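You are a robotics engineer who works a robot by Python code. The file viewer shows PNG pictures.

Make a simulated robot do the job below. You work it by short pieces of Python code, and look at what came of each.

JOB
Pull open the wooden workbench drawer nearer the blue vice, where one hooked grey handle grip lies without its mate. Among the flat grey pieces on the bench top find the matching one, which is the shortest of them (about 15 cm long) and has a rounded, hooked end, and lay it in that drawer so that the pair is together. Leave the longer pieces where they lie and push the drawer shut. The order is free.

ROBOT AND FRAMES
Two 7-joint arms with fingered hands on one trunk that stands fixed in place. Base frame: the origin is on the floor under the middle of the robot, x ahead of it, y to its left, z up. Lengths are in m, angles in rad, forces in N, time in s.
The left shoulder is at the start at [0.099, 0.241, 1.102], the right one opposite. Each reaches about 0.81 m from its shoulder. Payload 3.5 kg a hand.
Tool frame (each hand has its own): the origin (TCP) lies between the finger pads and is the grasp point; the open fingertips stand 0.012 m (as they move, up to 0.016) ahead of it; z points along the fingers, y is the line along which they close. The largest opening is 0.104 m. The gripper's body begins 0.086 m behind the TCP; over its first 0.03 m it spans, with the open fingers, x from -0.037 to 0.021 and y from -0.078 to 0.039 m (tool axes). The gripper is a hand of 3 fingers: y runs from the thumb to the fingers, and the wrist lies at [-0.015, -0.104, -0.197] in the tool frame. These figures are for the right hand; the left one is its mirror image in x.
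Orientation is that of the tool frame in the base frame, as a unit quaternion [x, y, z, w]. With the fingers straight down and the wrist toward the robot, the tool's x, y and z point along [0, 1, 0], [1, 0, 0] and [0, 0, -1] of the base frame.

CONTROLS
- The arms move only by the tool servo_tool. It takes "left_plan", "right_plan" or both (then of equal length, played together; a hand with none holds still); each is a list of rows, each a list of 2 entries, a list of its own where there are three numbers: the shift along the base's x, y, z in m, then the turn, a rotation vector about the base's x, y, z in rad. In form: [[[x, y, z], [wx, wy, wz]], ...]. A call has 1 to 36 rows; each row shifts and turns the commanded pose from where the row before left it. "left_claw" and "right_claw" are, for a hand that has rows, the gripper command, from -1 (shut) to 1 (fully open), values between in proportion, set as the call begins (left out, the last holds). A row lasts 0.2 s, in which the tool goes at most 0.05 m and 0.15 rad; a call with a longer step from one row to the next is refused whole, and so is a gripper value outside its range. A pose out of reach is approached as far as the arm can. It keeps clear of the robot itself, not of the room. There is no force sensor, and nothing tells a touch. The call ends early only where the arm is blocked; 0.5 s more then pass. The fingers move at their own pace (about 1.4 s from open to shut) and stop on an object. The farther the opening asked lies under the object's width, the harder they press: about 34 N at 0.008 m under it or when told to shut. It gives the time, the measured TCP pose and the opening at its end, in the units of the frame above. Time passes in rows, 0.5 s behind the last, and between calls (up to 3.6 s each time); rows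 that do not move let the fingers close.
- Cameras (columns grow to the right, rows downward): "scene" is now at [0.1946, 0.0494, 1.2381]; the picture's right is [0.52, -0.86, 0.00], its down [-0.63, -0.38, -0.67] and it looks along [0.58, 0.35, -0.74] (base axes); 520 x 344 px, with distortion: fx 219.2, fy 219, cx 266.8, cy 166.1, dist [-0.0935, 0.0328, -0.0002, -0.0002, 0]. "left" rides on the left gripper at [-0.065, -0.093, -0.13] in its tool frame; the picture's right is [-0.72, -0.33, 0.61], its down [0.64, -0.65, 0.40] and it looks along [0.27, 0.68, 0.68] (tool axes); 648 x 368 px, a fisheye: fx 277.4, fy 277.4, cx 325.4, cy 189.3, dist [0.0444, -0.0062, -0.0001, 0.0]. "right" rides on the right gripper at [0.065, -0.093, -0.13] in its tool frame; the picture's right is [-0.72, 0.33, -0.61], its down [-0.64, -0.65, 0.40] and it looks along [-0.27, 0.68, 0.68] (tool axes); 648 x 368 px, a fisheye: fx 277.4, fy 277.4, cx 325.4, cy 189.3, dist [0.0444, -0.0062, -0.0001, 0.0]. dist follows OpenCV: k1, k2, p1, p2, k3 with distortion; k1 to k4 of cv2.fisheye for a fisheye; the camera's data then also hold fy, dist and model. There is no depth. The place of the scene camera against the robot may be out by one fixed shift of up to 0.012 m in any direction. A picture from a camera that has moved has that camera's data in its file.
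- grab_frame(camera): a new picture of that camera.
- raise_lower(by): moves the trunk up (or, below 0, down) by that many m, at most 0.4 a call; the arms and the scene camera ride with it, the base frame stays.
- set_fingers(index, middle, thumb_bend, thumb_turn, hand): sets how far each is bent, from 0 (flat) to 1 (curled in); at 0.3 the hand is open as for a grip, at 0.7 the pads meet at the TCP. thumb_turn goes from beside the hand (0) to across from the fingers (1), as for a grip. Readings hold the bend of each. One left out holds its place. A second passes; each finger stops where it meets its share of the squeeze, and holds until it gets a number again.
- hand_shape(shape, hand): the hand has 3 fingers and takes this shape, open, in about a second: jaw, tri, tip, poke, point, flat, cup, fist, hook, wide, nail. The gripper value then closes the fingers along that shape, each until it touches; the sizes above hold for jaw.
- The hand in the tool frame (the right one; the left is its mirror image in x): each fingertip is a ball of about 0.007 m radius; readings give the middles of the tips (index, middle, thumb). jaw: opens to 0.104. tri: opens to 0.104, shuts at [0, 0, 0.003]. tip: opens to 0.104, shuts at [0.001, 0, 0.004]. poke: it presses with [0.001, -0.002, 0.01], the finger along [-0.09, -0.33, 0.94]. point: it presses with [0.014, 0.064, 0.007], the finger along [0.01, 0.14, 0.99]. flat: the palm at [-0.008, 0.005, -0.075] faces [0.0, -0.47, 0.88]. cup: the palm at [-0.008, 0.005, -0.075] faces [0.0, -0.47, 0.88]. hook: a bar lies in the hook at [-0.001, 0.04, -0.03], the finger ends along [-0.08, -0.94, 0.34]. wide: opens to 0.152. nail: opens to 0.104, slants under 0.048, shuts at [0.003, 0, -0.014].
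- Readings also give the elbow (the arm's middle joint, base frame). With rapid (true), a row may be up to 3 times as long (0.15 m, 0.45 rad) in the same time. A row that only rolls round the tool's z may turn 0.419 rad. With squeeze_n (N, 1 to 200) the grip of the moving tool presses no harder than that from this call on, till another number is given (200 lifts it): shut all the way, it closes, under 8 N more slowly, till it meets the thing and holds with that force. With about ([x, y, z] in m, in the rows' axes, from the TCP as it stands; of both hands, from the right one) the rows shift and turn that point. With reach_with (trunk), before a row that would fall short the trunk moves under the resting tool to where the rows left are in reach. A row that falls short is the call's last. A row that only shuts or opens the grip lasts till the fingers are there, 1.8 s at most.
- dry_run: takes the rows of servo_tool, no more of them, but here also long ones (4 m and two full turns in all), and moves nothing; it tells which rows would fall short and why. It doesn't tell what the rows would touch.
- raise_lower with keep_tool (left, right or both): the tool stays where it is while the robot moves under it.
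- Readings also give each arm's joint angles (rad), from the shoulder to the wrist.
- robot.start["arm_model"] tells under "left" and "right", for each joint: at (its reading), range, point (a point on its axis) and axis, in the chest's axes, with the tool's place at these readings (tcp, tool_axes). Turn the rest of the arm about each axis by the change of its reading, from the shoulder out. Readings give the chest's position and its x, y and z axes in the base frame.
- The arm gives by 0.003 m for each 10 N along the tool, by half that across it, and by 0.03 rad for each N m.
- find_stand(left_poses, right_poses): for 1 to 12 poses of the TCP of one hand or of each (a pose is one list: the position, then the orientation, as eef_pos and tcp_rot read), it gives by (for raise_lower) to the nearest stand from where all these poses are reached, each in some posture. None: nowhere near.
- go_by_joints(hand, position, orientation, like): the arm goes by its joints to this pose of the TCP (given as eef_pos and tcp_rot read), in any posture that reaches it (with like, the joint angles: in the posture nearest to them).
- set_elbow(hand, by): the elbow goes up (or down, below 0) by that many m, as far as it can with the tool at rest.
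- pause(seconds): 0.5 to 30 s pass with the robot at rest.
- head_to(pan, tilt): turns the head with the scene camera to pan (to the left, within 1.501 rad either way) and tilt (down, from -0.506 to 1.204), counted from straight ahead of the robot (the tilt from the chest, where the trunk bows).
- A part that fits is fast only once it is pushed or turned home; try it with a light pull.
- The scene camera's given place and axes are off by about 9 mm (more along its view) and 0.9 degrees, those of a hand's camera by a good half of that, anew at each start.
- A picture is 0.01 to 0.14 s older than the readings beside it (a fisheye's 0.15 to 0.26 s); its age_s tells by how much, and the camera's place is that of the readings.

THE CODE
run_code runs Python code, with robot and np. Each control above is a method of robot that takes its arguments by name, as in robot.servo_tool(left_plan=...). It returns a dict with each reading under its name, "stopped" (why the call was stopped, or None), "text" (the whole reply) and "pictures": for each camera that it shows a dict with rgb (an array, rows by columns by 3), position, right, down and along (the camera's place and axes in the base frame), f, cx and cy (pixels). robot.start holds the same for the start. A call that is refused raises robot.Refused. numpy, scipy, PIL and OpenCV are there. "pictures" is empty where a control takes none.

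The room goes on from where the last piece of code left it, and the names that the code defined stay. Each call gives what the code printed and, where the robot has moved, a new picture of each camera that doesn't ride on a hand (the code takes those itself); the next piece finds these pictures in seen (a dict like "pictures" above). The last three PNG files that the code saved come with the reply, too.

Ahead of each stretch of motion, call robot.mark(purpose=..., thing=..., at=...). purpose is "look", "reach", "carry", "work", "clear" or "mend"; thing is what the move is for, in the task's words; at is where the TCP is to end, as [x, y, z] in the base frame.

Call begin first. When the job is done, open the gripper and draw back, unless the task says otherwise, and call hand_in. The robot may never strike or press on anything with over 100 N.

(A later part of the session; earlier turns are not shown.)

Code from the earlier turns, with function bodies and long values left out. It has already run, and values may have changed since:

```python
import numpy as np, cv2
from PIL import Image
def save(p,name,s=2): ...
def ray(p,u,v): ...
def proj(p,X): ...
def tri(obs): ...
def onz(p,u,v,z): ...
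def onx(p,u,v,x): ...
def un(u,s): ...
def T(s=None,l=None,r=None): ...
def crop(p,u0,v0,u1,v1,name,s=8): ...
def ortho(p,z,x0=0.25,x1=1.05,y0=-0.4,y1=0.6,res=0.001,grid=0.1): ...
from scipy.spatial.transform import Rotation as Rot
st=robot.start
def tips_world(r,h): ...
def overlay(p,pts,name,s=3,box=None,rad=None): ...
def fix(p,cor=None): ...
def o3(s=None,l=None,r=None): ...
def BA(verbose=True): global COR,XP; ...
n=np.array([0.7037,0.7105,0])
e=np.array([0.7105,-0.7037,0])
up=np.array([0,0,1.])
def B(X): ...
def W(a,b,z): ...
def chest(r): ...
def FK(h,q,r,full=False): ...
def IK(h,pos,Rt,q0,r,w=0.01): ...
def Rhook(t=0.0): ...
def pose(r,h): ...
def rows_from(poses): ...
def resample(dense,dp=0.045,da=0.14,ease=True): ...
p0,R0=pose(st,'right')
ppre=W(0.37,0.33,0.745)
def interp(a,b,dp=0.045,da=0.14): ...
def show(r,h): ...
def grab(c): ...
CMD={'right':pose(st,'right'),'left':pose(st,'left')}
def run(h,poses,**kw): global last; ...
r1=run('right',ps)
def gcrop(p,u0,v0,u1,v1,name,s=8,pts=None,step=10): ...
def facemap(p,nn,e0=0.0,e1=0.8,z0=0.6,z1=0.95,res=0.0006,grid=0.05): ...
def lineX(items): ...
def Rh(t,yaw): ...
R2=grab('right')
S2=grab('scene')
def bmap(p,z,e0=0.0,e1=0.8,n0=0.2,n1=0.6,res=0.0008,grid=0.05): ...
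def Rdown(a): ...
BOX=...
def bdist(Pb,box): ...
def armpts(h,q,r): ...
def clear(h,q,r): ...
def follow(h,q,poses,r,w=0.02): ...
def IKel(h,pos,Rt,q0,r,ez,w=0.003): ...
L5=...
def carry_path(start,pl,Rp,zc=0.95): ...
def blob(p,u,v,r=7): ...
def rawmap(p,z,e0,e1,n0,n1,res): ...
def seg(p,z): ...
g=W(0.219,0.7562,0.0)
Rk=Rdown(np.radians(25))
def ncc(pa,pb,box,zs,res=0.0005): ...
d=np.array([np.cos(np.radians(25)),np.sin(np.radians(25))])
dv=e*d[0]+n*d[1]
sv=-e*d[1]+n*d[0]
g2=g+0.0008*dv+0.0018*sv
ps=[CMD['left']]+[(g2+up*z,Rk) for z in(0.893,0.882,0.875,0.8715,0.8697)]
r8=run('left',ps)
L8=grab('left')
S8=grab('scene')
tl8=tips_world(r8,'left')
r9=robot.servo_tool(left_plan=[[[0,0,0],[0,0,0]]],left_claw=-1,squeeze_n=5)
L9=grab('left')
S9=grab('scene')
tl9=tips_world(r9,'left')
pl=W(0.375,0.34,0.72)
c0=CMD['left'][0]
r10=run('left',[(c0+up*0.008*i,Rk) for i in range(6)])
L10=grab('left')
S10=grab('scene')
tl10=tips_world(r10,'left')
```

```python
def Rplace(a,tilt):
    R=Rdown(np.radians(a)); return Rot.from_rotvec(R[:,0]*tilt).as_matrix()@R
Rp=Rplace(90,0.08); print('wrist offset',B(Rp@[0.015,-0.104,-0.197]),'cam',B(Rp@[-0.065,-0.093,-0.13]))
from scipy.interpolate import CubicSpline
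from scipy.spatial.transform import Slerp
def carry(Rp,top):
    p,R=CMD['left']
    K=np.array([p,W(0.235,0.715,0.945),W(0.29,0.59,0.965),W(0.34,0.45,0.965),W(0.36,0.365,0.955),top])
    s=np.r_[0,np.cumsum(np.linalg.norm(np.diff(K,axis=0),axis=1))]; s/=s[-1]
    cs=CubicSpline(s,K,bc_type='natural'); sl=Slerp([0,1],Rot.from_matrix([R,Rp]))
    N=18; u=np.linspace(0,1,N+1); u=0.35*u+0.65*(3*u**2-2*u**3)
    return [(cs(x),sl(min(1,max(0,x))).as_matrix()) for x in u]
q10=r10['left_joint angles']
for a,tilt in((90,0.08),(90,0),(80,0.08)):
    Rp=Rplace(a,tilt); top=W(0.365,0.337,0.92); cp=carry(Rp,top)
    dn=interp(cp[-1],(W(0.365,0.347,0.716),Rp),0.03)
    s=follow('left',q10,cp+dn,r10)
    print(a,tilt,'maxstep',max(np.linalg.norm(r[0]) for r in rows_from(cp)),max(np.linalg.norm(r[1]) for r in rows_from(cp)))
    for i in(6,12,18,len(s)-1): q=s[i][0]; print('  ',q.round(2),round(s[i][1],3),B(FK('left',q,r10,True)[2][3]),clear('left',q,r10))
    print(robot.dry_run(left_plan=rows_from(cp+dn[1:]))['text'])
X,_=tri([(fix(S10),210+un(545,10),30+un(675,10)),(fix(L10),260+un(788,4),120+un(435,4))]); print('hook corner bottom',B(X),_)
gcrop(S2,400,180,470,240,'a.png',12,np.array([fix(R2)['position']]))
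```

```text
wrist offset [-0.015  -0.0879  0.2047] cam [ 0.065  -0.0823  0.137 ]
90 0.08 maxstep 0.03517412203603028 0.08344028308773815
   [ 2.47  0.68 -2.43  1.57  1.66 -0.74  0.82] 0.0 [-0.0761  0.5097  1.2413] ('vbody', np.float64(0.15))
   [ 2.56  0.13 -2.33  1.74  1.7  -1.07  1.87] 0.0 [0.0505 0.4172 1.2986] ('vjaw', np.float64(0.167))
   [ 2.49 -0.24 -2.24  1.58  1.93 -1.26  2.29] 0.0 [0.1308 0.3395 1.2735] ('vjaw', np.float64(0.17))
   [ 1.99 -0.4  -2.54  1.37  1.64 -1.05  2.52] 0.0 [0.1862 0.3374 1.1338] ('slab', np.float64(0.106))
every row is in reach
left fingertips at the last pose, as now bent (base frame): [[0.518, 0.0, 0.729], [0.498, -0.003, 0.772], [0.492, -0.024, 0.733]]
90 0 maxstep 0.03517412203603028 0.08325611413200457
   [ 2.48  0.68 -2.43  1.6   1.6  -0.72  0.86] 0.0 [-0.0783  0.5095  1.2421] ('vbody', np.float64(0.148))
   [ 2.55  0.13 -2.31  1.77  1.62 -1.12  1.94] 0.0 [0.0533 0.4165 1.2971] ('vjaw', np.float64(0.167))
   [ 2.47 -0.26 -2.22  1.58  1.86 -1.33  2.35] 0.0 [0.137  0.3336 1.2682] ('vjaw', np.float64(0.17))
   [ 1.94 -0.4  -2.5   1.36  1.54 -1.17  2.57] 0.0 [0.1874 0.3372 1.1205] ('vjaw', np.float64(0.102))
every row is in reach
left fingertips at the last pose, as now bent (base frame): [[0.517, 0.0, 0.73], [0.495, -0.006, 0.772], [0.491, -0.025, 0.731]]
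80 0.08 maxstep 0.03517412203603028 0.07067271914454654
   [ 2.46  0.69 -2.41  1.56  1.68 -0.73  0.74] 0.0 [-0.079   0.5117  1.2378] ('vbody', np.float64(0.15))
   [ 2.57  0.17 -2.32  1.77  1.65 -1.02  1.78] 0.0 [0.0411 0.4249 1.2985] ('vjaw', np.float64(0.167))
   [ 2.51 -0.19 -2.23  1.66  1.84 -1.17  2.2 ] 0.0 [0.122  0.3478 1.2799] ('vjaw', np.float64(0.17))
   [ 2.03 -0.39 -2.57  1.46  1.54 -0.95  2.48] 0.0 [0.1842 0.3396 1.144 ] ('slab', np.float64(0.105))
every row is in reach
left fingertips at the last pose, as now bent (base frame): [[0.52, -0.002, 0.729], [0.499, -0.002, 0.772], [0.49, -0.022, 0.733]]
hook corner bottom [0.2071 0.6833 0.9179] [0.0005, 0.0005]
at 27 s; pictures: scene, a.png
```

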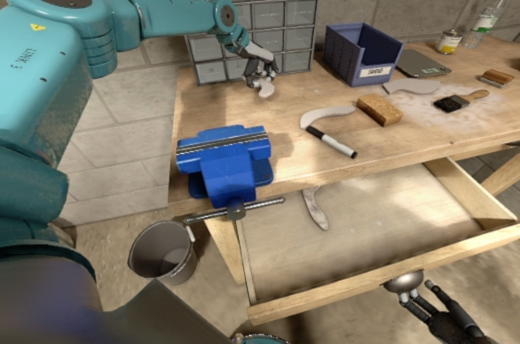

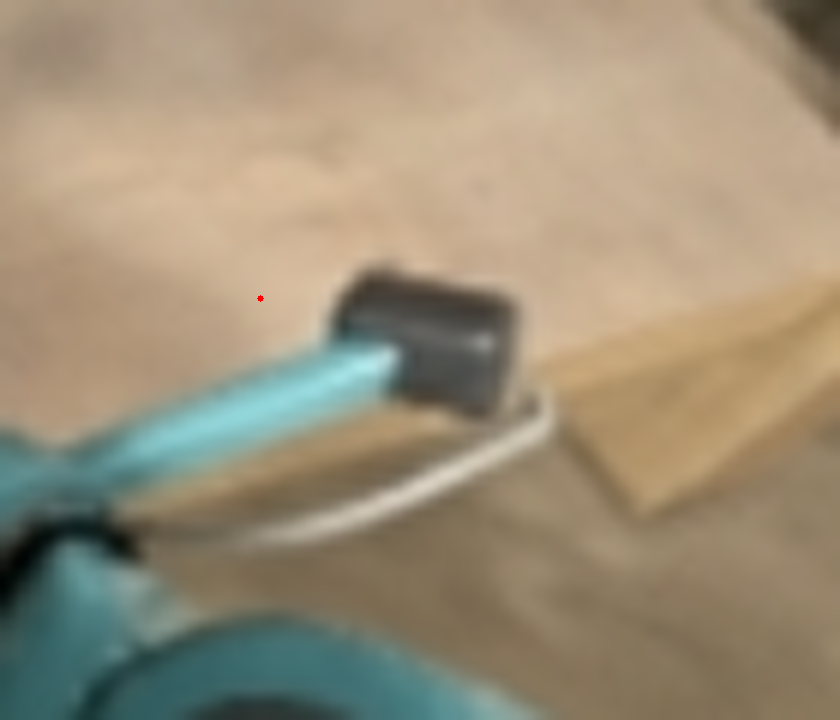

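```python
Rp=Rplace(88,0.06); top=W(0.365,0.337,0.92); cp=carry(Rp,top)
robot.mark(purpose='carry',thing='shortest grey piece with the hooked end, into the drawer',at=W(0.365,0.347,0.716).tolist())
r11=run('left',cp); show(r11,'right')
L11=grab('left'); S11=grab('scene'); tl11=tips_world(r11,'left'); print(B(tl11))
save(L11,'a.png',2); save(S11,'b.png',3)
q11=r11['left_joint angles']
dn=interp(cp[-1],(W(0.365,0.347,0.716),Rp),0.03); s=follow('left',q11,dn,r11)
for q,err in s: print(q.round(2),round(err,3),B(FK('left',q,r11,True)[2][3]),clear('left',q,r11))
```

```text
stopped None
left pos [0.4947, -0.0187, 0.9212] B [0.3646 0.3348 0.9212] rot [0.399, 0.917, -0.027, -0.013] gap 0.0212 bend [0.72, 0.99, 0.5, 1.0]
 tips [[-0.003, 0.0169, -0.0139], [0.0094, -0.0033, -0.0561], [-0.0022, -0.019, -0.0147]] q [2.208, -0.066, -1.911, 1.606, 1.56, -1.623, 2.346] elbow [0.3807, 0.1952, 1.2074] chest [0.0821, -0.0001, 1.1035]
stopped None
right pos [0.4093, -0.1253, 0.8012] B [0.379  0.199  0.8012] rot [-0.59, 0.15, -0.199, 0.768] gap 0.0402 bend [0.59, 0.52, 0.76, 0.13]
 tips [[0.0082, 0.0325, -0.0167], [-0.0107, 0.037, -0.0098], [0.049, 0.0487, -0.0419]] q [0.079, 1.051, -0.607, 2.18, 1.574, -0.265, 2.183] elbow [0.1001, -0.496, 0.9323] chest [0.0821, -0.0001, 1.1035]
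[[0.3684 0.3524 0.9341]
 [0.3554 0.3353 0.9774]
 [0.3661 0.3167 0.937 ]]
[ 2.2  -0.06 -1.91  1.61  1.56 -1.62  2.35] 0.0 [0.1336 0.4053 1.2085] ('vjaw', np.float64(0.142))
[ 2.15 -0.08 -1.96  1.61  1.51 -1.58  2.38] 0.0 [0.1395 0.4065 1.1931] ('vjaw', np.float64(0.137))
[ 2.1  -0.09 -2.    1.6   1.47 -1.55  2.41] 0.0 [0.1452 0.4068 1.1768] ('vjaw', np.float64(0.131))
[ 2.05 -0.11 -2.05  1.59  1.43 -1.51  2.44] 0.0 [0.1506 0.406  1.1596] ('vjaw', np.float64(0.114))
[ 1.99 -0.13 -2.09  1.56  1.38 -1.48  2.46] 0.0 [0.1554 0.4043 1.1415] ('vjaw', np.float64(0.098))
[ 1.93 -0.14 -2.13  1.52  1.34 -1.44  2.48] 0.0 [0.1596 0.4016 1.1225] ('vjaw', np.float64(0.08))
[ 1.87 -0.16 -2.18  1.47  1.3  -1.41  2.49] 0.0 [0.163  0.3977 1.1028] ('vjaw', np.float64(0.064))
[ 1.8  -0.18 -2.22  1.41  1.26 -1.37  2.49] 0.0 [0.1655 0.3927 1.0822] ('vjaw', np.float64(0.049))
at 31 s; pictures: scene, a.png, b.png
```

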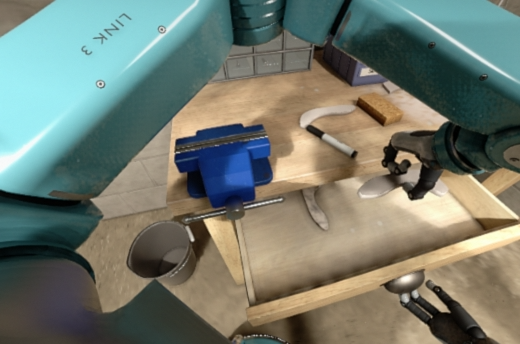

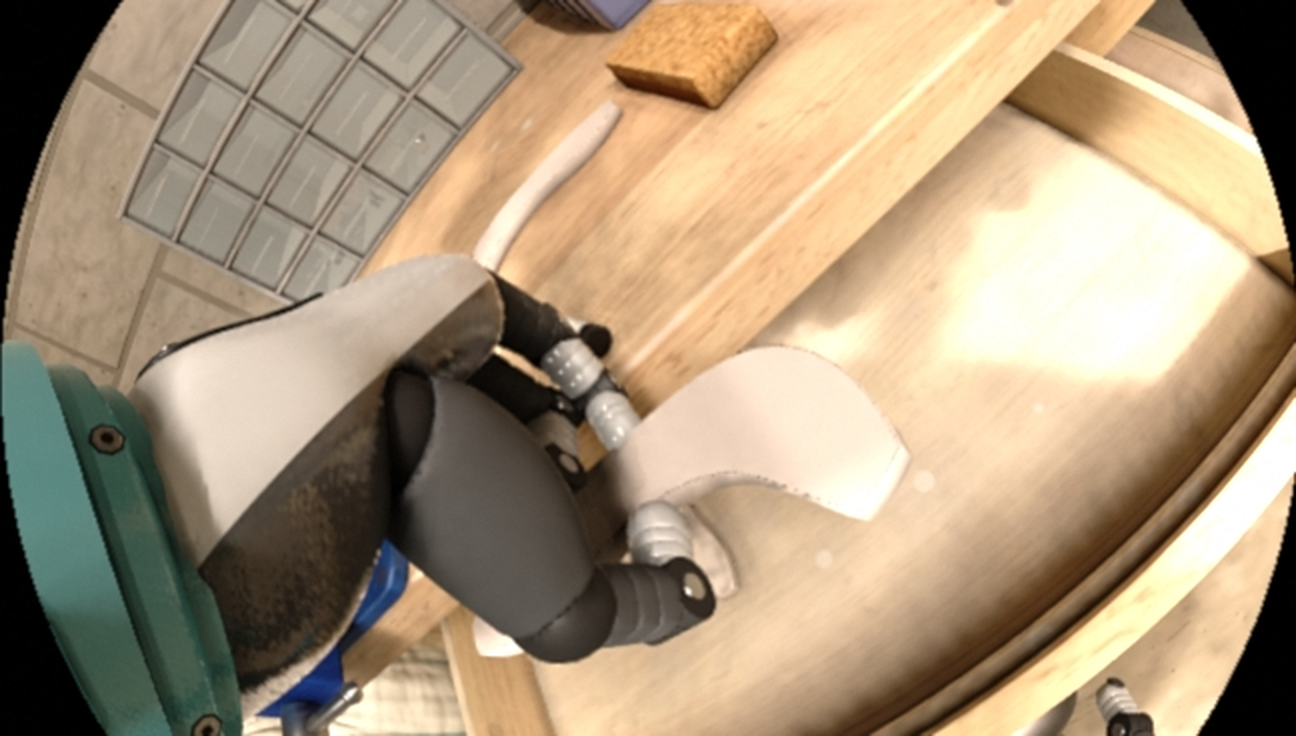

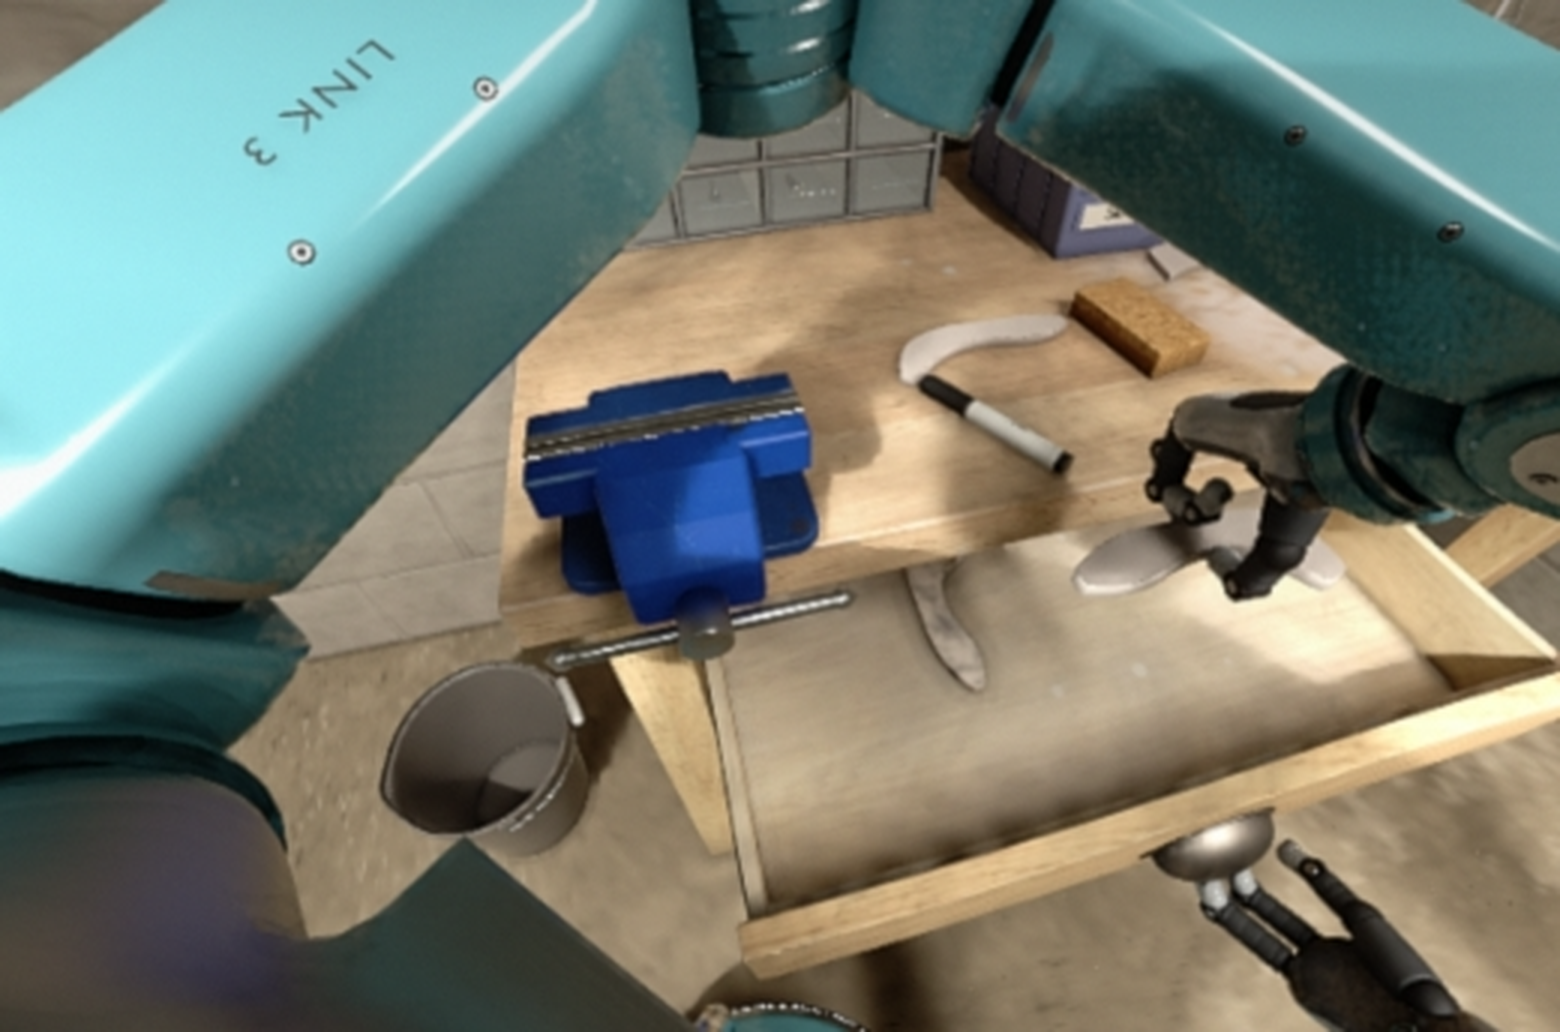

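```python
for ez in(1.23,1.25,1.27,1.29,1.32):
    q,err=IKel('left',*cp[-1],q11,r11,ez); s=follow('left',q,dn,r11); qe=s[-1][0]
    print(ez,q.round(2),round(err,3),FK('left',q,r11,True)[2][3],'->',qe.round(2),B(FK('left',qe,r11,True)[2][3]),clear('left',qe,r11))
o,dd=ray(fix(S11),770/3,135/3); el=np.array(r11['left_elbow']); print('elbow housing offset',np.linalg.norm((el-o)-dd*((el-o)@dd)))
for nm,(u,v) in {'upper':(500/3,380/3),'fore':(1200/3,280/3),'fore2':(1010/3,140/3)}.items():
    o,dd=ray(fix(S11),u,v); A=armpts('left',q11,r11); print(nm,min(np.linalg.norm((x-o)-dd*((x-o)@dd)) for x in A))
for k,(a_,b_) in {'s1':((1137/3,668/3),(925/2,481/2)),'s2':((1059/3,690/3),(825/2,559/2))}.items():
    X,res=tri([(fix(S11),)+blob(S11,*a_,4),(fix(L11),)+blob(L11,*b_,8)]); print(k,B(X),res)
print('floor ncc',ncc(L11,S11,(0.33,0.6,0.27,0.36),np.arange(0.69,0.75,0.001),0.001),ncc(L11,L5,(0.33,0.6,0.27,0.36),np.arange(0.69,0.75,0.001),0.001))
print('front top',lineX([(S11,1100/3,803/3),(L11,1150/2,560/2)]))
print('vice jaw', B(tri([(fix(S11),un(803,3),un(412,3)),(fix(L5),un(1088,2),un(578,2))])[0]))
Image.fromarray(np.vstack([bmap(L11,0.72,0.15,0.6,0.18,0.5,0.0005),bmap(S11,0.72,0.15,0.6,0.18,0.5,0.0005)])).save('a.png')
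```

```text
1.23 [ 2.29 -0.1  -2.01  1.61  1.65 -1.52  2.34] 0.0 [0.3688 0.184  1.23  ] -> [ 1.87 -0.24 -2.32  1.41  1.36 -1.28  2.52] [0.1731 0.3795 1.1001] ('vjaw', np.float64(0.067))
1.25 [ 2.38 -0.15 -2.1   1.61  1.75 -1.41  2.33] 0.0 [0.355  0.1714 1.25  ] -> [ 1.94 -0.31 -2.42  1.41  1.47 -1.18  2.53] [0.1805 0.3624 1.1172] ('vjaw', np.float64(0.085))
1.27 [ 2.49 -0.21 -2.21  1.61  1.87 -1.28  2.3 ] 0.0 [0.3361 0.1537 1.2699] -> [ 2.02 -0.4  -2.54  1.41  1.61 -1.05  2.54] [0.1883 0.3379 1.1345] ('vjaw', np.float64(0.107))
1.29 [ 2.62 -0.32 -2.35  1.61  2.06 -1.12  2.22] 0.0 [0.3066 0.1251 1.2898] -> [ 2.02 -0.4  -2.54  1.41  1.61 -1.05  2.54] [0.1883 0.3379 1.1345] ('vjaw', np.float64(0.107))
1.32 [ 2.67 -0.37 -2.4   1.61  2.14 -1.05  2.18] 0.001 [0.2944 0.113  1.2948] -> [ 2.02 -0.4  -2.54  1.41  1.61 -1.05  2.54] [0.1883 0.3379 1.1345] ('vjaw', np.float64(0.107))
elbow housing offset 0.0560438794035306
upper 0.039078183758290266
fore 0.031208998698776837
fore2 0.02151886386576933
s1 [0.425  0.3473 0.7178] [0.0, 0.0]
s2 [0.3474 0.3492 0.7176] [0.0002, 0.0002]
floor ncc (np.float64(0.716), np.float64(0.796)) (np.float64(0.716), np.float64(0.739))
front top [0.2355 0.8529]
vice jaw [0.1541 0.4264 1.0029]
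at 31 s; pictures: a.png
```

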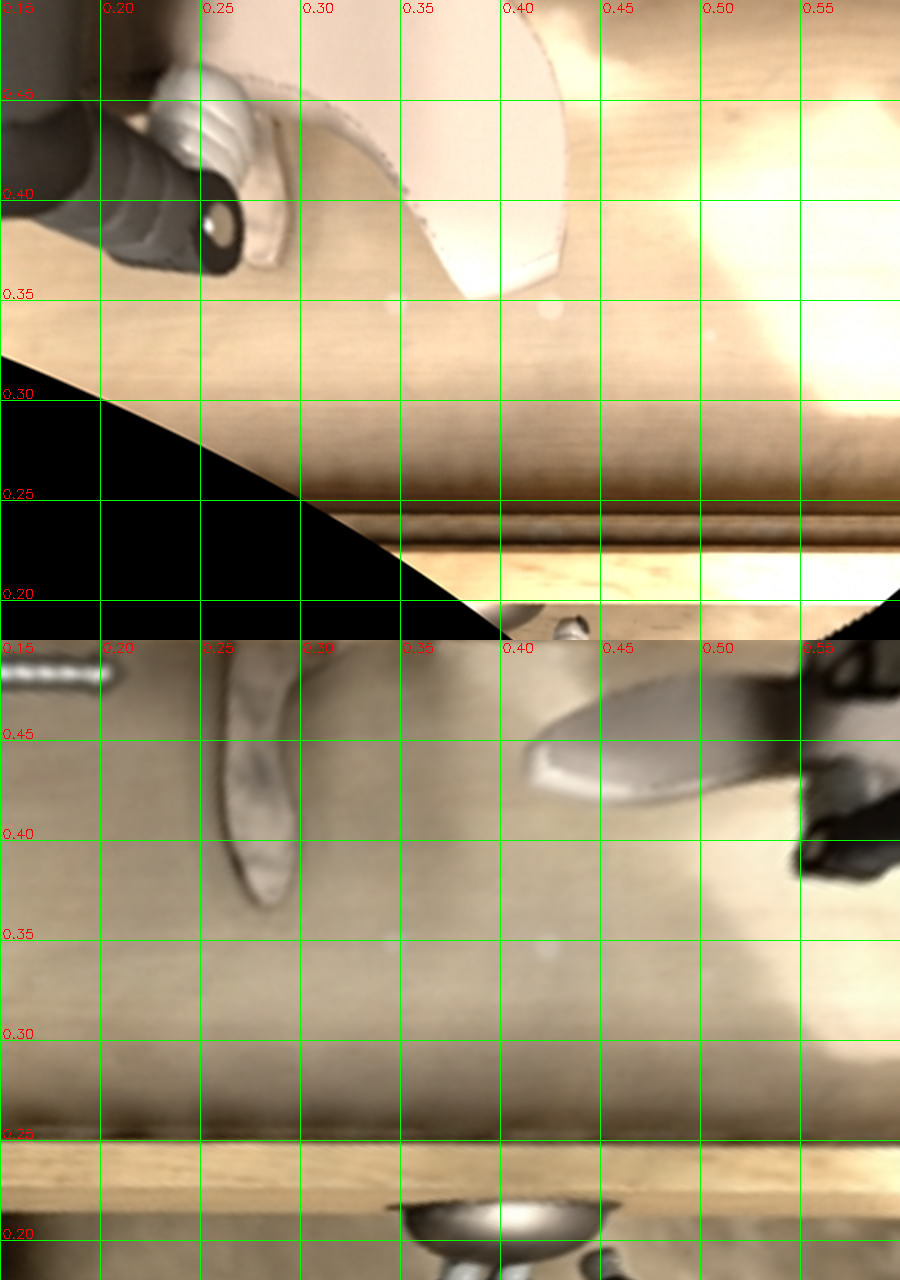

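```python
ps=[CMD['left']]+[(W(0.365,0.337,z),Rp) for z in(0.902,0.875,0.848,0.83)]
r12=run('left',ps); print(clear('left',r12['left_joint angles'],r12))
r13=robot.set_elbow(hand='left',by=0.06); show(r13,'left'); print(r13['text'][:200]); print(clear('left',r13['left_joint angles'],r13))
L13=grab('left'); S13=grab('scene'); save(L13,'a.png',2); save(S13,'b.png',3)
dn=interp(CMD['left'],(W(0.365,0.347,0.7135),Rp),0.03); s=follow('left',r13['left_joint angles'],dn,r13)
for q,err in s: print(q.round(2),round(err,3),B(FK('left',q,r13,True)[2][3]),clear('left',q,r13))
print(robot.dry_run(left_plan=rows_from(dn))['text'])
```

```text
stopped None
left pos [0.4959, -0.0196, 0.8297] B [0.3661 0.335  0.8297] rot [0.399, 0.917, -0.027, -0.013] gap 0.0212 bend [0.72, 0.99, 0.5, 1.0]
 tips [[-0.003, 0.0169, -0.0139], [0.0094, -0.0033, -0.0561], [-0.0022, -0.019, -0.0147]] q [1.803, -0.042, -1.803, 1.569, 1.173, -1.765, 2.37] elbow [0.4007, 0.2009, 1.0946] chest [0.0796, 0.0005, 1.1062]
('vjaw', np.float64(0.067))
stopped None
left pos [0.4959, -0.0197, 0.8293] B [0.3662 0.335  0.8293] rot [0.399, 0.917, -0.027, -0.013] gap 0.0204 bend [0.72, 0.99, 0.5, 1.0]
 tips [[-0.003, 0.0169, -0.0139], [0.0091, -0.0027, -0.0571], [-0.0017, -0.0192, -0.0143]] q [2.014, -0.113, -2.018, 1.574, 1.4, -1.545, 2.438] elbow [0.3913, 0.1776, 1.1529] chest [0.0801, 0.0005, 1.1042]
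clock: 33.2
left_eef_pos: [0.4959, -0.0197, 0.8293]
left_tcp_rot: [0.399, 0.917, -0.027, -0.013]
left_finger_gap: 0.0204
left_shape: nail
left_bend: [0.72, 0.99, 0.5, 1.0]
left_fingertips: [[-0.003, 0
('vjaw', np.float64(0.109))
[ 2.01 -0.11 -2.02  1.57  1.4  -1.54  2.44] 0.0 [0.1502 0.4059 1.151 ] ('vjaw', np.float64(0.108))
[ 1.96 -0.12 -2.07  1.55  1.35 -1.5   2.45] 0.0 [0.1542 0.4045 1.1331] ('vjaw', np.float64(0.091))
[ 1.9  -0.14 -2.11  1.51  1.31 -1.47  2.47] 0.0 [0.1575 0.4021 1.1144] ('vjaw', np.float64(0.073))
[ 1.83 -0.16 -2.15  1.46  1.27 -1.43  2.47] 0.0 [0.1601 0.3985 1.095 ] ('vjaw', np.float64(0.057))
[ 1.77 -0.17 -2.2   1.39  1.23 -1.39  2.48] 0.0 [0.1619 0.3936 1.0748] ('vjaw', np.float64(0.041))
every row is in reach
left fingertips at the last pose, as now bent (base frame): [[0.519, 0.0, 0.726], [0.498, -0.003, 0.77], [0.492, -0.024, 0.729]]
at 33 s; pictures: scene, a.png, b.png
```

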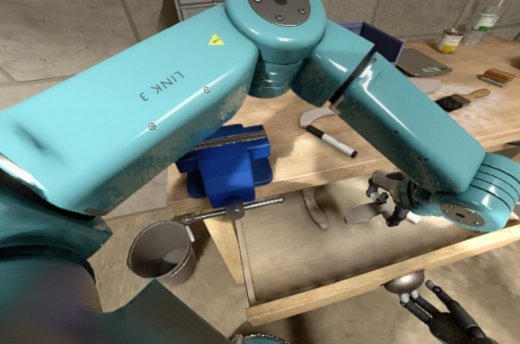

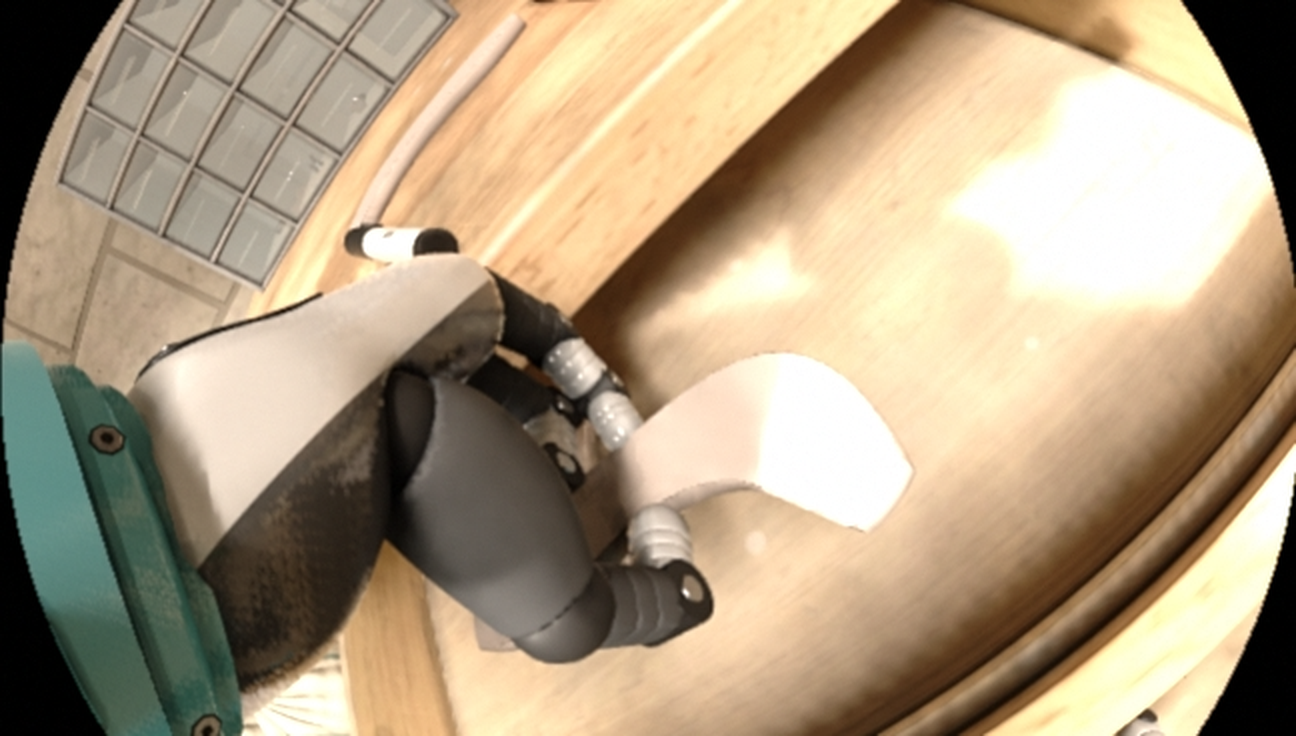

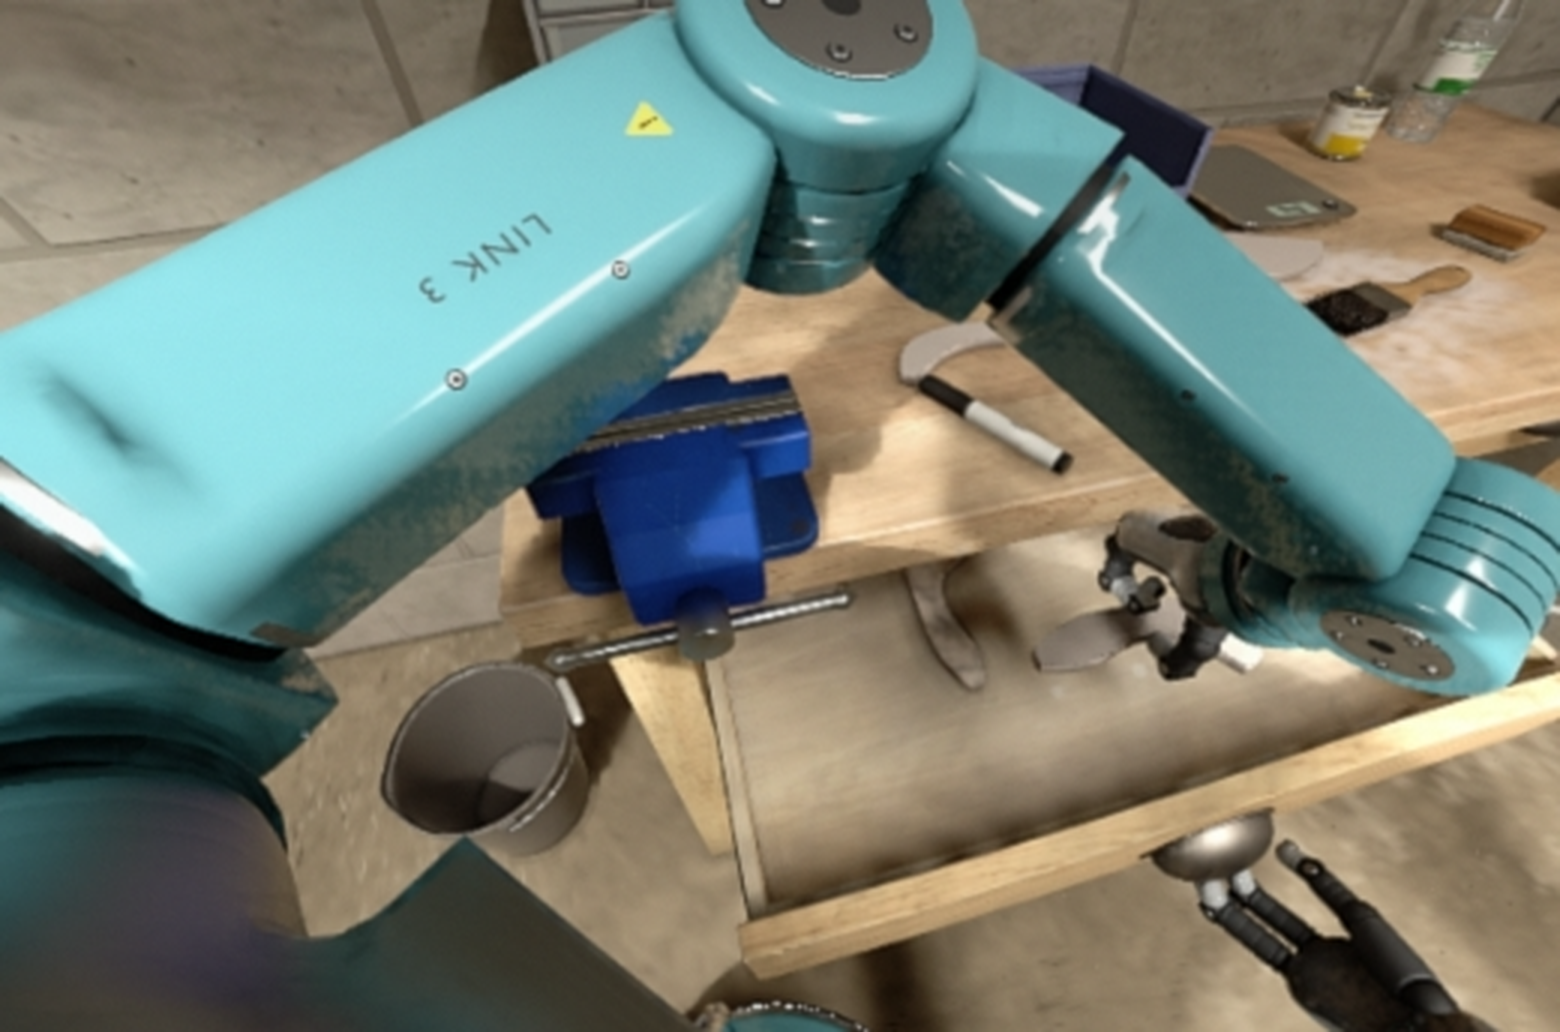

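```python
BOX['vjaw']=([-0.02,0.385,0.88],[0.16,0.47,1.008])
q13=np.array(r13['left_joint angles']); cur=CMD['left']
def fam(pose_,q,r,ezs):
    for ez in ezs:
        q,err=IKel('left',*pose_,q,r,ez); J=FK('left',q,r,True)[2]; print('  ez',ez,q.round(2),round(err,3),J[3],B(J[3]),clear('left',q,r))
print('now'); fam(cur,q13,r13,(1.17,1.19,1.21,1.23))
for a,tl,ee,nn in((88,0.06,0.365,0.347),(70,0.06,0.375,0.345),(60,0.06,0.39,0.345),(45,0.06,0.39,0.345)):
    print(a,ee,nn); fam((W(ee,nn,0.7135),Rplace(a,tl)),[1.9,-0.2,-2.3,1.4,1.4,-1.3,2.4],r13,(1.06,1.09,1.11,1.13,1.15))
# how the controller compared with plain least-motion on the right arm's first move
s=follow('right',st['right_joint angles'],interp((p0,R0),(ppre,Rhook(0.2))),st); print(s[-1][0].round(2),r1['right_joint angles'])
for nm,pt in {'hook':((914/2,468/2),(1262/3,657/3)),'tip':((480/2,648/2),(1038/3,668/3))}.items():
    X,res=tri([(fix(L13),)+pt[0],(fix(S13),)+pt[1]]); print(nm,B(X),res,'tool',(X-pose(r13,'left')[0])@pose(r13,'left')[1])
```

```text
now
  ez 1.17 [ 2.09 -0.15 -2.1   1.57  1.48 -1.45  2.45] 0.0 [0.3861 0.1722 1.17  ] [0.1532 0.394  1.17  ] ('slab', np.float64(0.127))
  ez 1.19 [ 2.17 -0.2  -2.19  1.57  1.58 -1.35  2.45] 0.0 [0.3766 0.1581 1.19  ] [0.1563 0.3774 1.19  ] ('slab', np.float64(0.127))
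  ez 1.21 [ 2.26 -0.27 -2.29  1.57  1.69 -1.23  2.44] 0.0 [0.363  0.1398 1.21  ] [0.1595 0.3548 1.21  ] ('slab', np.float64(0.127))
  ez 1.23 [ 2.37 -0.37 -2.41  1.57  1.85 -1.08  2.41] 0.0 [0.3417 0.1138 1.2298] [0.1627 0.3213 1.2298] ('slab', np.float64(0.127))
88 0.365 0.347
  ez 1.06 [ 1.71 -0.14 -2.12  1.39  1.16 -1.46  2.45] 0.0 [0.3927 0.1754 1.06  ] [0.1556 0.4009 1.06  ] ('vjaw', np.float64(0.04))
  ez 1.09 [ 1.83 -0.22 -2.28  1.39  1.32 -1.32  2.5 ] 0.0 [0.3896 0.1541 1.09  ] [0.1684 0.3836 1.09  ] ('vjaw', np.float64(0.071))
  ez 1.11 [ 1.91 -0.29 -2.39  1.39  1.44 -1.2   2.52] 0.0 [0.3832 0.1352 1.11  ] [0.1772 0.3657 1.11  ] ('vjaw', np.float64(0.092))
  ez 1.13 [ 1.98 -0.37 -2.5   1.39  1.56 -1.1   2.53] 0.0 [0.3741 0.1156 1.1261] [0.1844 0.3454 1.1261] ('slab', np.float64(0.108))
  ez 1.15 [ 1.98 -0.37 -2.5   1.39  1.56 -1.09  2.53] 0.001 [0.3741 0.1156 1.1262] [0.1844 0.3454 1.1262] ('slab', np.float64(0.108))
70 0.375 0.345
  ez 1.06 [ 1.71 -0.07 -2.11  1.49  0.99 -1.36  2.24] 0.0 [0.3963 0.1947 1.06  ] [0.1446 0.4172 1.06  ] ('vjaw', np.float64(0.033))
  ez 1.09 [ 1.83 -0.15 -2.26  1.49  1.12 -1.23  2.31] 0.0 [0.3948 0.1738 1.09  ] [0.1582 0.4013 1.09  ] ('vjaw', np.float64(0.058))
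  ez 1.11 [ 1.9  -0.22 -2.36  1.49  1.22 -1.13  2.36] 0.0 [0.3901 0.1557 1.11  ] [0.1676 0.3851 1.11  ] ('vjaw', np.float64(0.078))
  ez 1.13 [ 1.98 -0.31 -2.48  1.49  1.33 -1.    2.4 ] 0.0 [0.3808 0.1325 1.13  ] [0.1773 0.3621 1.13  ] ('vjaw', np.float64(0.101))
  ez 1.15 [ 2.02 -0.36 -2.54  1.49  1.38 -0.94  2.42] 0.0 [0.3748 0.1204 1.1383] [0.1816 0.3493 1.1383] ('slab', np.float64(0.109))
60 0.39 0.345
  ez 1.06 [ 1.71 -0.06 -2.11  1.48  0.94 -1.26  2.08] 0.0 [0.397  0.1994 1.06  ] [0.1418 0.4211 1.06  ] ('vjaw', np.float64(0.031))
  ez 1.09 [ 1.83 -0.14 -2.26  1.48  1.06 -1.14  2.17] 0.0 [0.3958 0.1784 1.09  ] [0.1557 0.4053 1.09  ] ('vjaw', np.float64(0.056))
  ez 1.11 [ 1.9  -0.2  -2.37  1.48  1.14 -1.04  2.23] 0.0 [0.3914 0.1601 1.11  ] [0.1654 0.3892 1.11  ] ('vjaw', np.float64(0.076))
  ez 1.13 [ 1.98 -0.3  -2.49  1.48  1.25 -0.92  2.28] 0.0 [0.3823 0.1365 1.13  ] [0.1756 0.366  1.13  ] ('vjaw', np.float64(0.098))
  ez 1.15 [ 2.01 -0.33 -2.54  1.48  1.29 -0.87  2.3 ] 0.001 [0.3776 0.1266 1.1368] [0.1792 0.3557 1.1368] ('vjaw', np.float64(0.106))
45 0.39 0.345
  ez 1.06 [ 1.71  0.03 -2.1   1.55  0.83 -1.14  1.89] 0.0 [0.3995 0.224  1.06  ] [0.1261 0.4403 1.06  ] ('vjaw', np.float64(0.022))
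  ez 1.09 [ 1.82 -0.05 -2.25  1.55  0.92 -1.03  2.  ] 0.0 [0.4    0.2034 1.09  ] [0.1411 0.426  1.09  ] ('vjaw', np.float64(0.046))
  ez 1.11 [ 1.9  -0.12 -2.35  1.55  0.98 -0.94  2.07] 0.0 [0.3972 0.1854 1.11  ] [0.1517 0.4113 1.11  ] ('vjaw', np.float64(0.061))
  ez 1.13 [ 1.98 -0.2  -2.46  1.55  1.04 -0.84  2.16] 0.0 [0.3907 0.1627 1.13  ] [0.1631 0.3905 1.13  ] ('vjaw', np.float64(0.079))
  ez 1.15 [ 2.02 -0.26 -2.54  1.55  1.08 -0.76  2.21] 0.0 [0.3846 0.1469 1.1411] [0.1698 0.375  1.1411] ('vjaw', np.float64(0.091))
[ 0.21  0.41 -0.66  1.9   0.44 -0.51  3.  ] [0.215, 0.412, -0.658, 1.902, 0.438, -0.511, 3.004]
hook [0.4268 0.287  0.8464] [0.0008, 0.0008] tool [-0.0625 -0.0464 -0.0145]
tip [0.2823 0.3239 0.8417] [0.0, 0.0] tool [ 0.0834 -0.0151 -0.0113]
at 33 s; pictures: none, as the robot has not moved
```

```python
r14=robot.servo_tool(left_plan=[[[0,0,0],[0,0,0]]]); show(r14,'left'); print(r14['clock'])
```

```text
stopped None
left pos [0.4958, -0.0197, 0.8295] B [0.3661 0.3349 0.8295] rot [0.399, 0.917, -0.027, -0.013] gap 0.0204 bend [0.72, 0.99, 0.5, 1.0]
 tips [[-0.003, 0.0169, -0.0139], [0.0091, -0.0027, -0.0571], [-0.0017, -0.0192, -0.0143]] q [2.012, -0.113, -2.018, 1.574, 1.4, -1.545, 2.436] elbow [0.3934, 0.1796, 1.1521] chest [0.0798, 0.0006, 1.1044]
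33.7
at 34 s; pictures: scene
```

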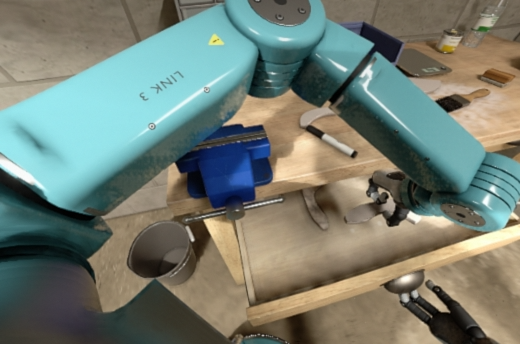

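```python
q14=np.array(r14['left_joint angles'])
tg=(W(0.365,0.345,0.755),Rp)
qa,err=IKel('left',*tg,q14,r14,1.16); print(qa.round(3),err)
dev=[]
for s in np.linspace(0,1,6):
    q=q14+(qa-q14)*s; p,R=FK('left',q,r14); print(B(p),round(Rot.from_matrix(R@Rp.T).magnitude(),3),clear('left',q,r14)); dev.append(abs(B(p)[1]-0.34))
if max(dev)<0.012:
    r15=robot.go_by_joints(hand='left',position=tg[0].tolist(),orientation=Rot.from_matrix(Rp).as_quat().tolist(),like=qa.tolist())
    show(r15,'left'); show(r15,'right'); CMD['left']=tg; print(clear('left',r15['left_joint angles'],r15))
    L15=grab('left'); S15=grab('scene'); save(L15,'a.png',2); save(S15,'b.png',3)
```

```text
[ 2.092 -0.342 -2.434  1.476  1.608 -1.126  2.508] 3.106403157911683e-06
[0.3642 0.3347 0.8303] 0.004 ('vjaw', np.float64(0.123))
[0.3633 0.3315 0.8114] 0.017 ('vjaw', np.float64(0.124))
[0.3626 0.3311 0.7942] 0.023 ('slab', np.float64(0.123))
[0.3623 0.3334 0.7789] 0.023 ('slab', np.float64(0.12))
[0.363  0.3381 0.7657] 0.015 ('slab', np.float64(0.115))
[0.365 0.345 0.755] 0.0 ('slab', np.float64(0.109))
stopped stopped (left hand): the arm was blocked; the commanded pose is now the measured one
left pos [0.5045, -0.0222, 0.7793] B [0.3741 0.3392 0.7793] rot [0.408, 0.912, -0.033, -0.011] gap 0.021 bend [0.72, 0.99, 0.5, 1.0]
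 tips [[-0.003, 0.0169, -0.0139], [0.0091, -0.0027, -0.0571], [-0.0028, -0.0186, -0.015]] q [1.662, -0.047, -1.815, 1.492, 1.025, -1.714, 2.323] elbow [0.3954, 0.1975, 1.0528] chest [0.0801, -0.0006, 1.106]
stopped stopped (left hand): the arm was blocked; the commanded pose is now the measured one
right pos [0.4089, -0.1229, 0.7997] B [0.377  0.2004 0.7997] rot [-0.589, 0.15, -0.2, 0.769] gap 0.0401 bend [0.6, 0.53, 0.76, 0.13]
 tips [[0.0082, 0.0325, -0.0167], [-0.0107, 0.037, -0.0098], [0.049, 0.0487, -0.0419]] q [0.079, 1.04, -0.611, 2.168, 1.595, -0.269, 2.155] elbow [0.1001, -0.4907, 0.9318] chest [0.0801, -0.0006, 1.106]
('vjaw', np.float64(0.04))
at 35 s; pictures: scene, a.png, b.png
```

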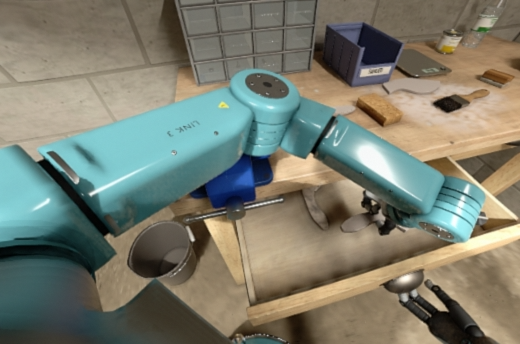

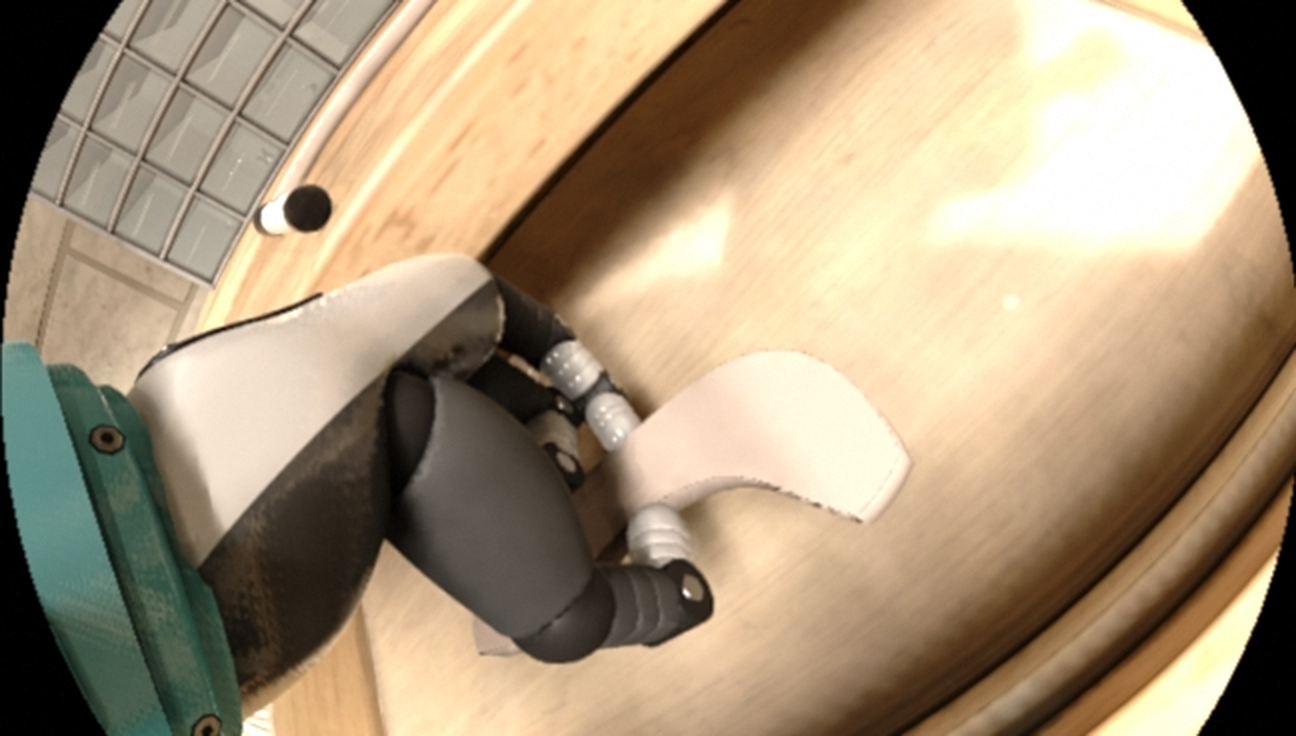

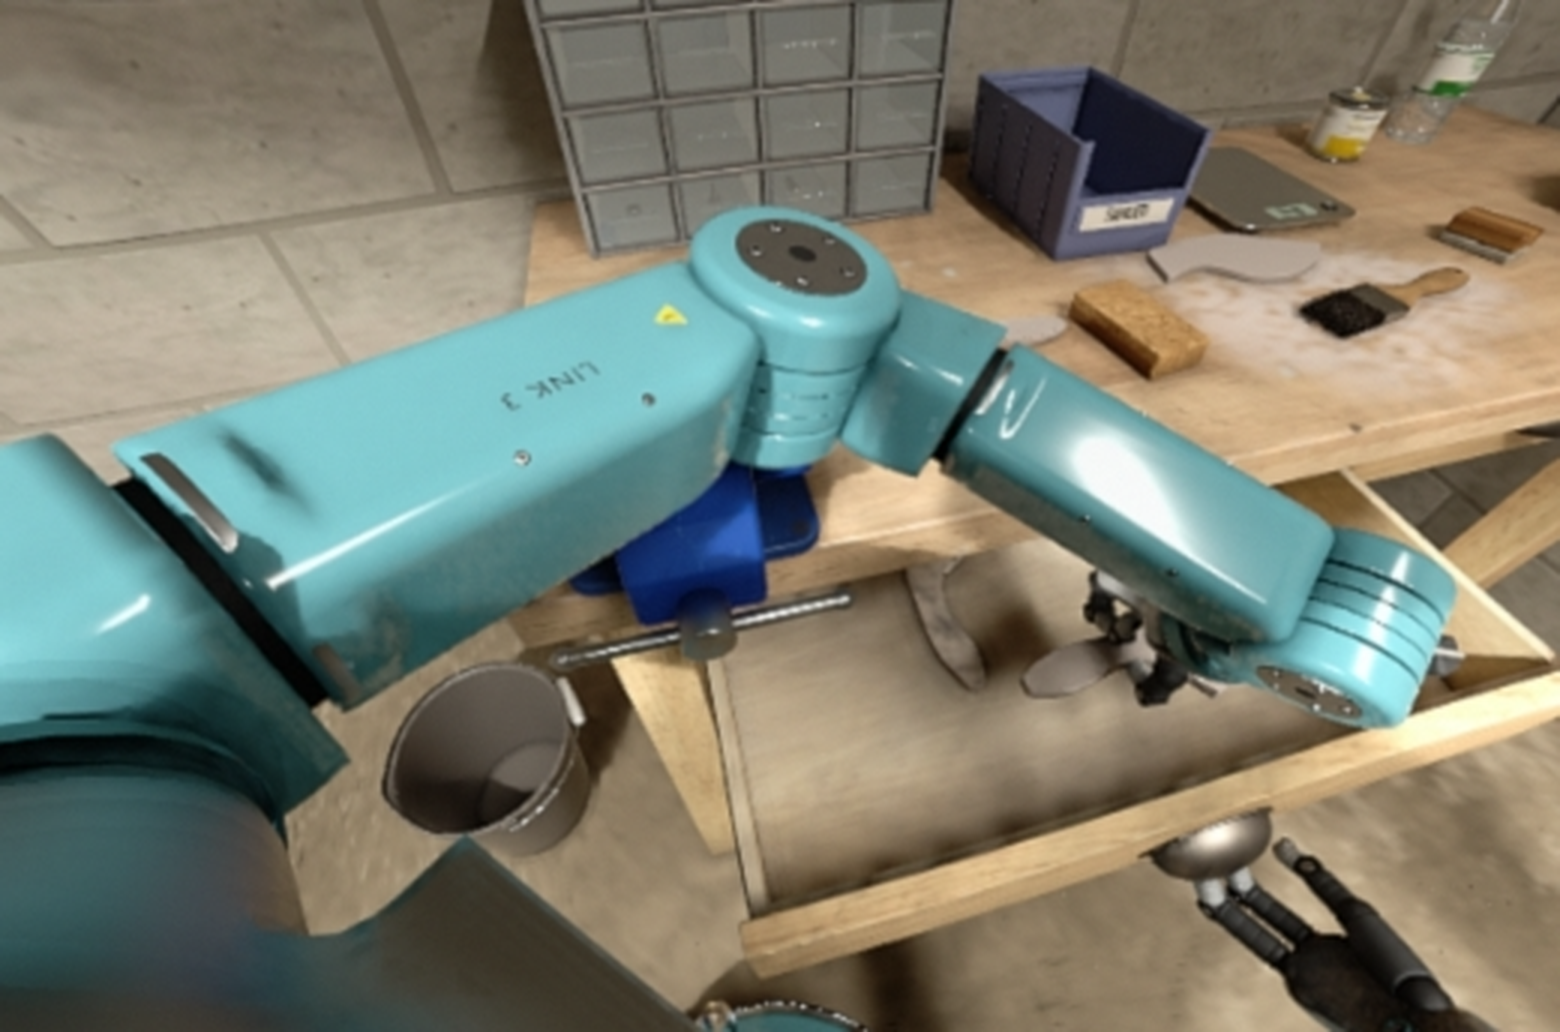

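```python
print(r15['text'][:400])
CMD['left']=pose(r15,'left')
robot.mark(purpose='mend',thing='left elbow off the blue vice',at=CMD['left'][0].tolist())
r16=robot.set_elbow(hand='left',by=0.12); show(r16,'left'); print(r16['text'][:300]); print(clear('left',r16['left_joint angles'],r16))
L16=grab('left'); S16=grab('scene'); save(L16,'a.png',2); save(S16,'b.png',3)
```

```text
clock: 35.2
left_eef_pos: [0.5045, -0.0222, 0.7793]
left_tcp_rot: [0.408, 0.912, -0.033, -0.011]
left_finger_gap: 0.021
left_shape: nail
left_bend: [0.72, 0.99, 0.5, 1.0]
left_fingertips: [[-0.003, 0.0169, -0.0139], [0.0091, -0.0027, -0.0571], [-0.0028, -0.0186, -0.015]]
left_joint angles: [1.662, -0.047, -1.815, 1.492, 1.025, -1.714, 2.323]
left_elbow: [0.3954, 0.1975, 1.0528]
right_eef_pos: [0.4
stopped None
left pos [0.5027, -0.0211, 0.7799] B [0.372  0.3388 0.7799] rot [0.408, 0.912, -0.033, -0.011] gap 0.021 bend [0.72, 0.99, 0.5, 1.0]
 tips [[-0.003, 0.0169, -0.0139], [0.0091, -0.0027, -0.0571], [-0.0028, -0.0186, -0.015]] q [2.094, -0.286, -2.335, 1.494, 1.562, -1.201, 2.47] elbow [0.3739, 0.134, 1.1683] chest [0.0799, 0.0, 1.1068]
clock: 36.5
left_eef_pos: [0.5027, -0.0211, 0.7799]
left_tcp_rot: [0.408, 0.912, -0.033, -0.011]
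left_finger_gap: 0.021
left_shape: nail
left_bend: [0.72, 0.99, 0.5, 1.0]
left_fingertips: [[-0.003, 0.0169, -0.0139], [0.0091, -0.0027, -0.0571], [-0.0028, -0.0186, -0.015]]
left_joint angles: [2.094, -
('slab', np.float64(0.114))
at 37 s; pictures: scene, a.png, b.png
```

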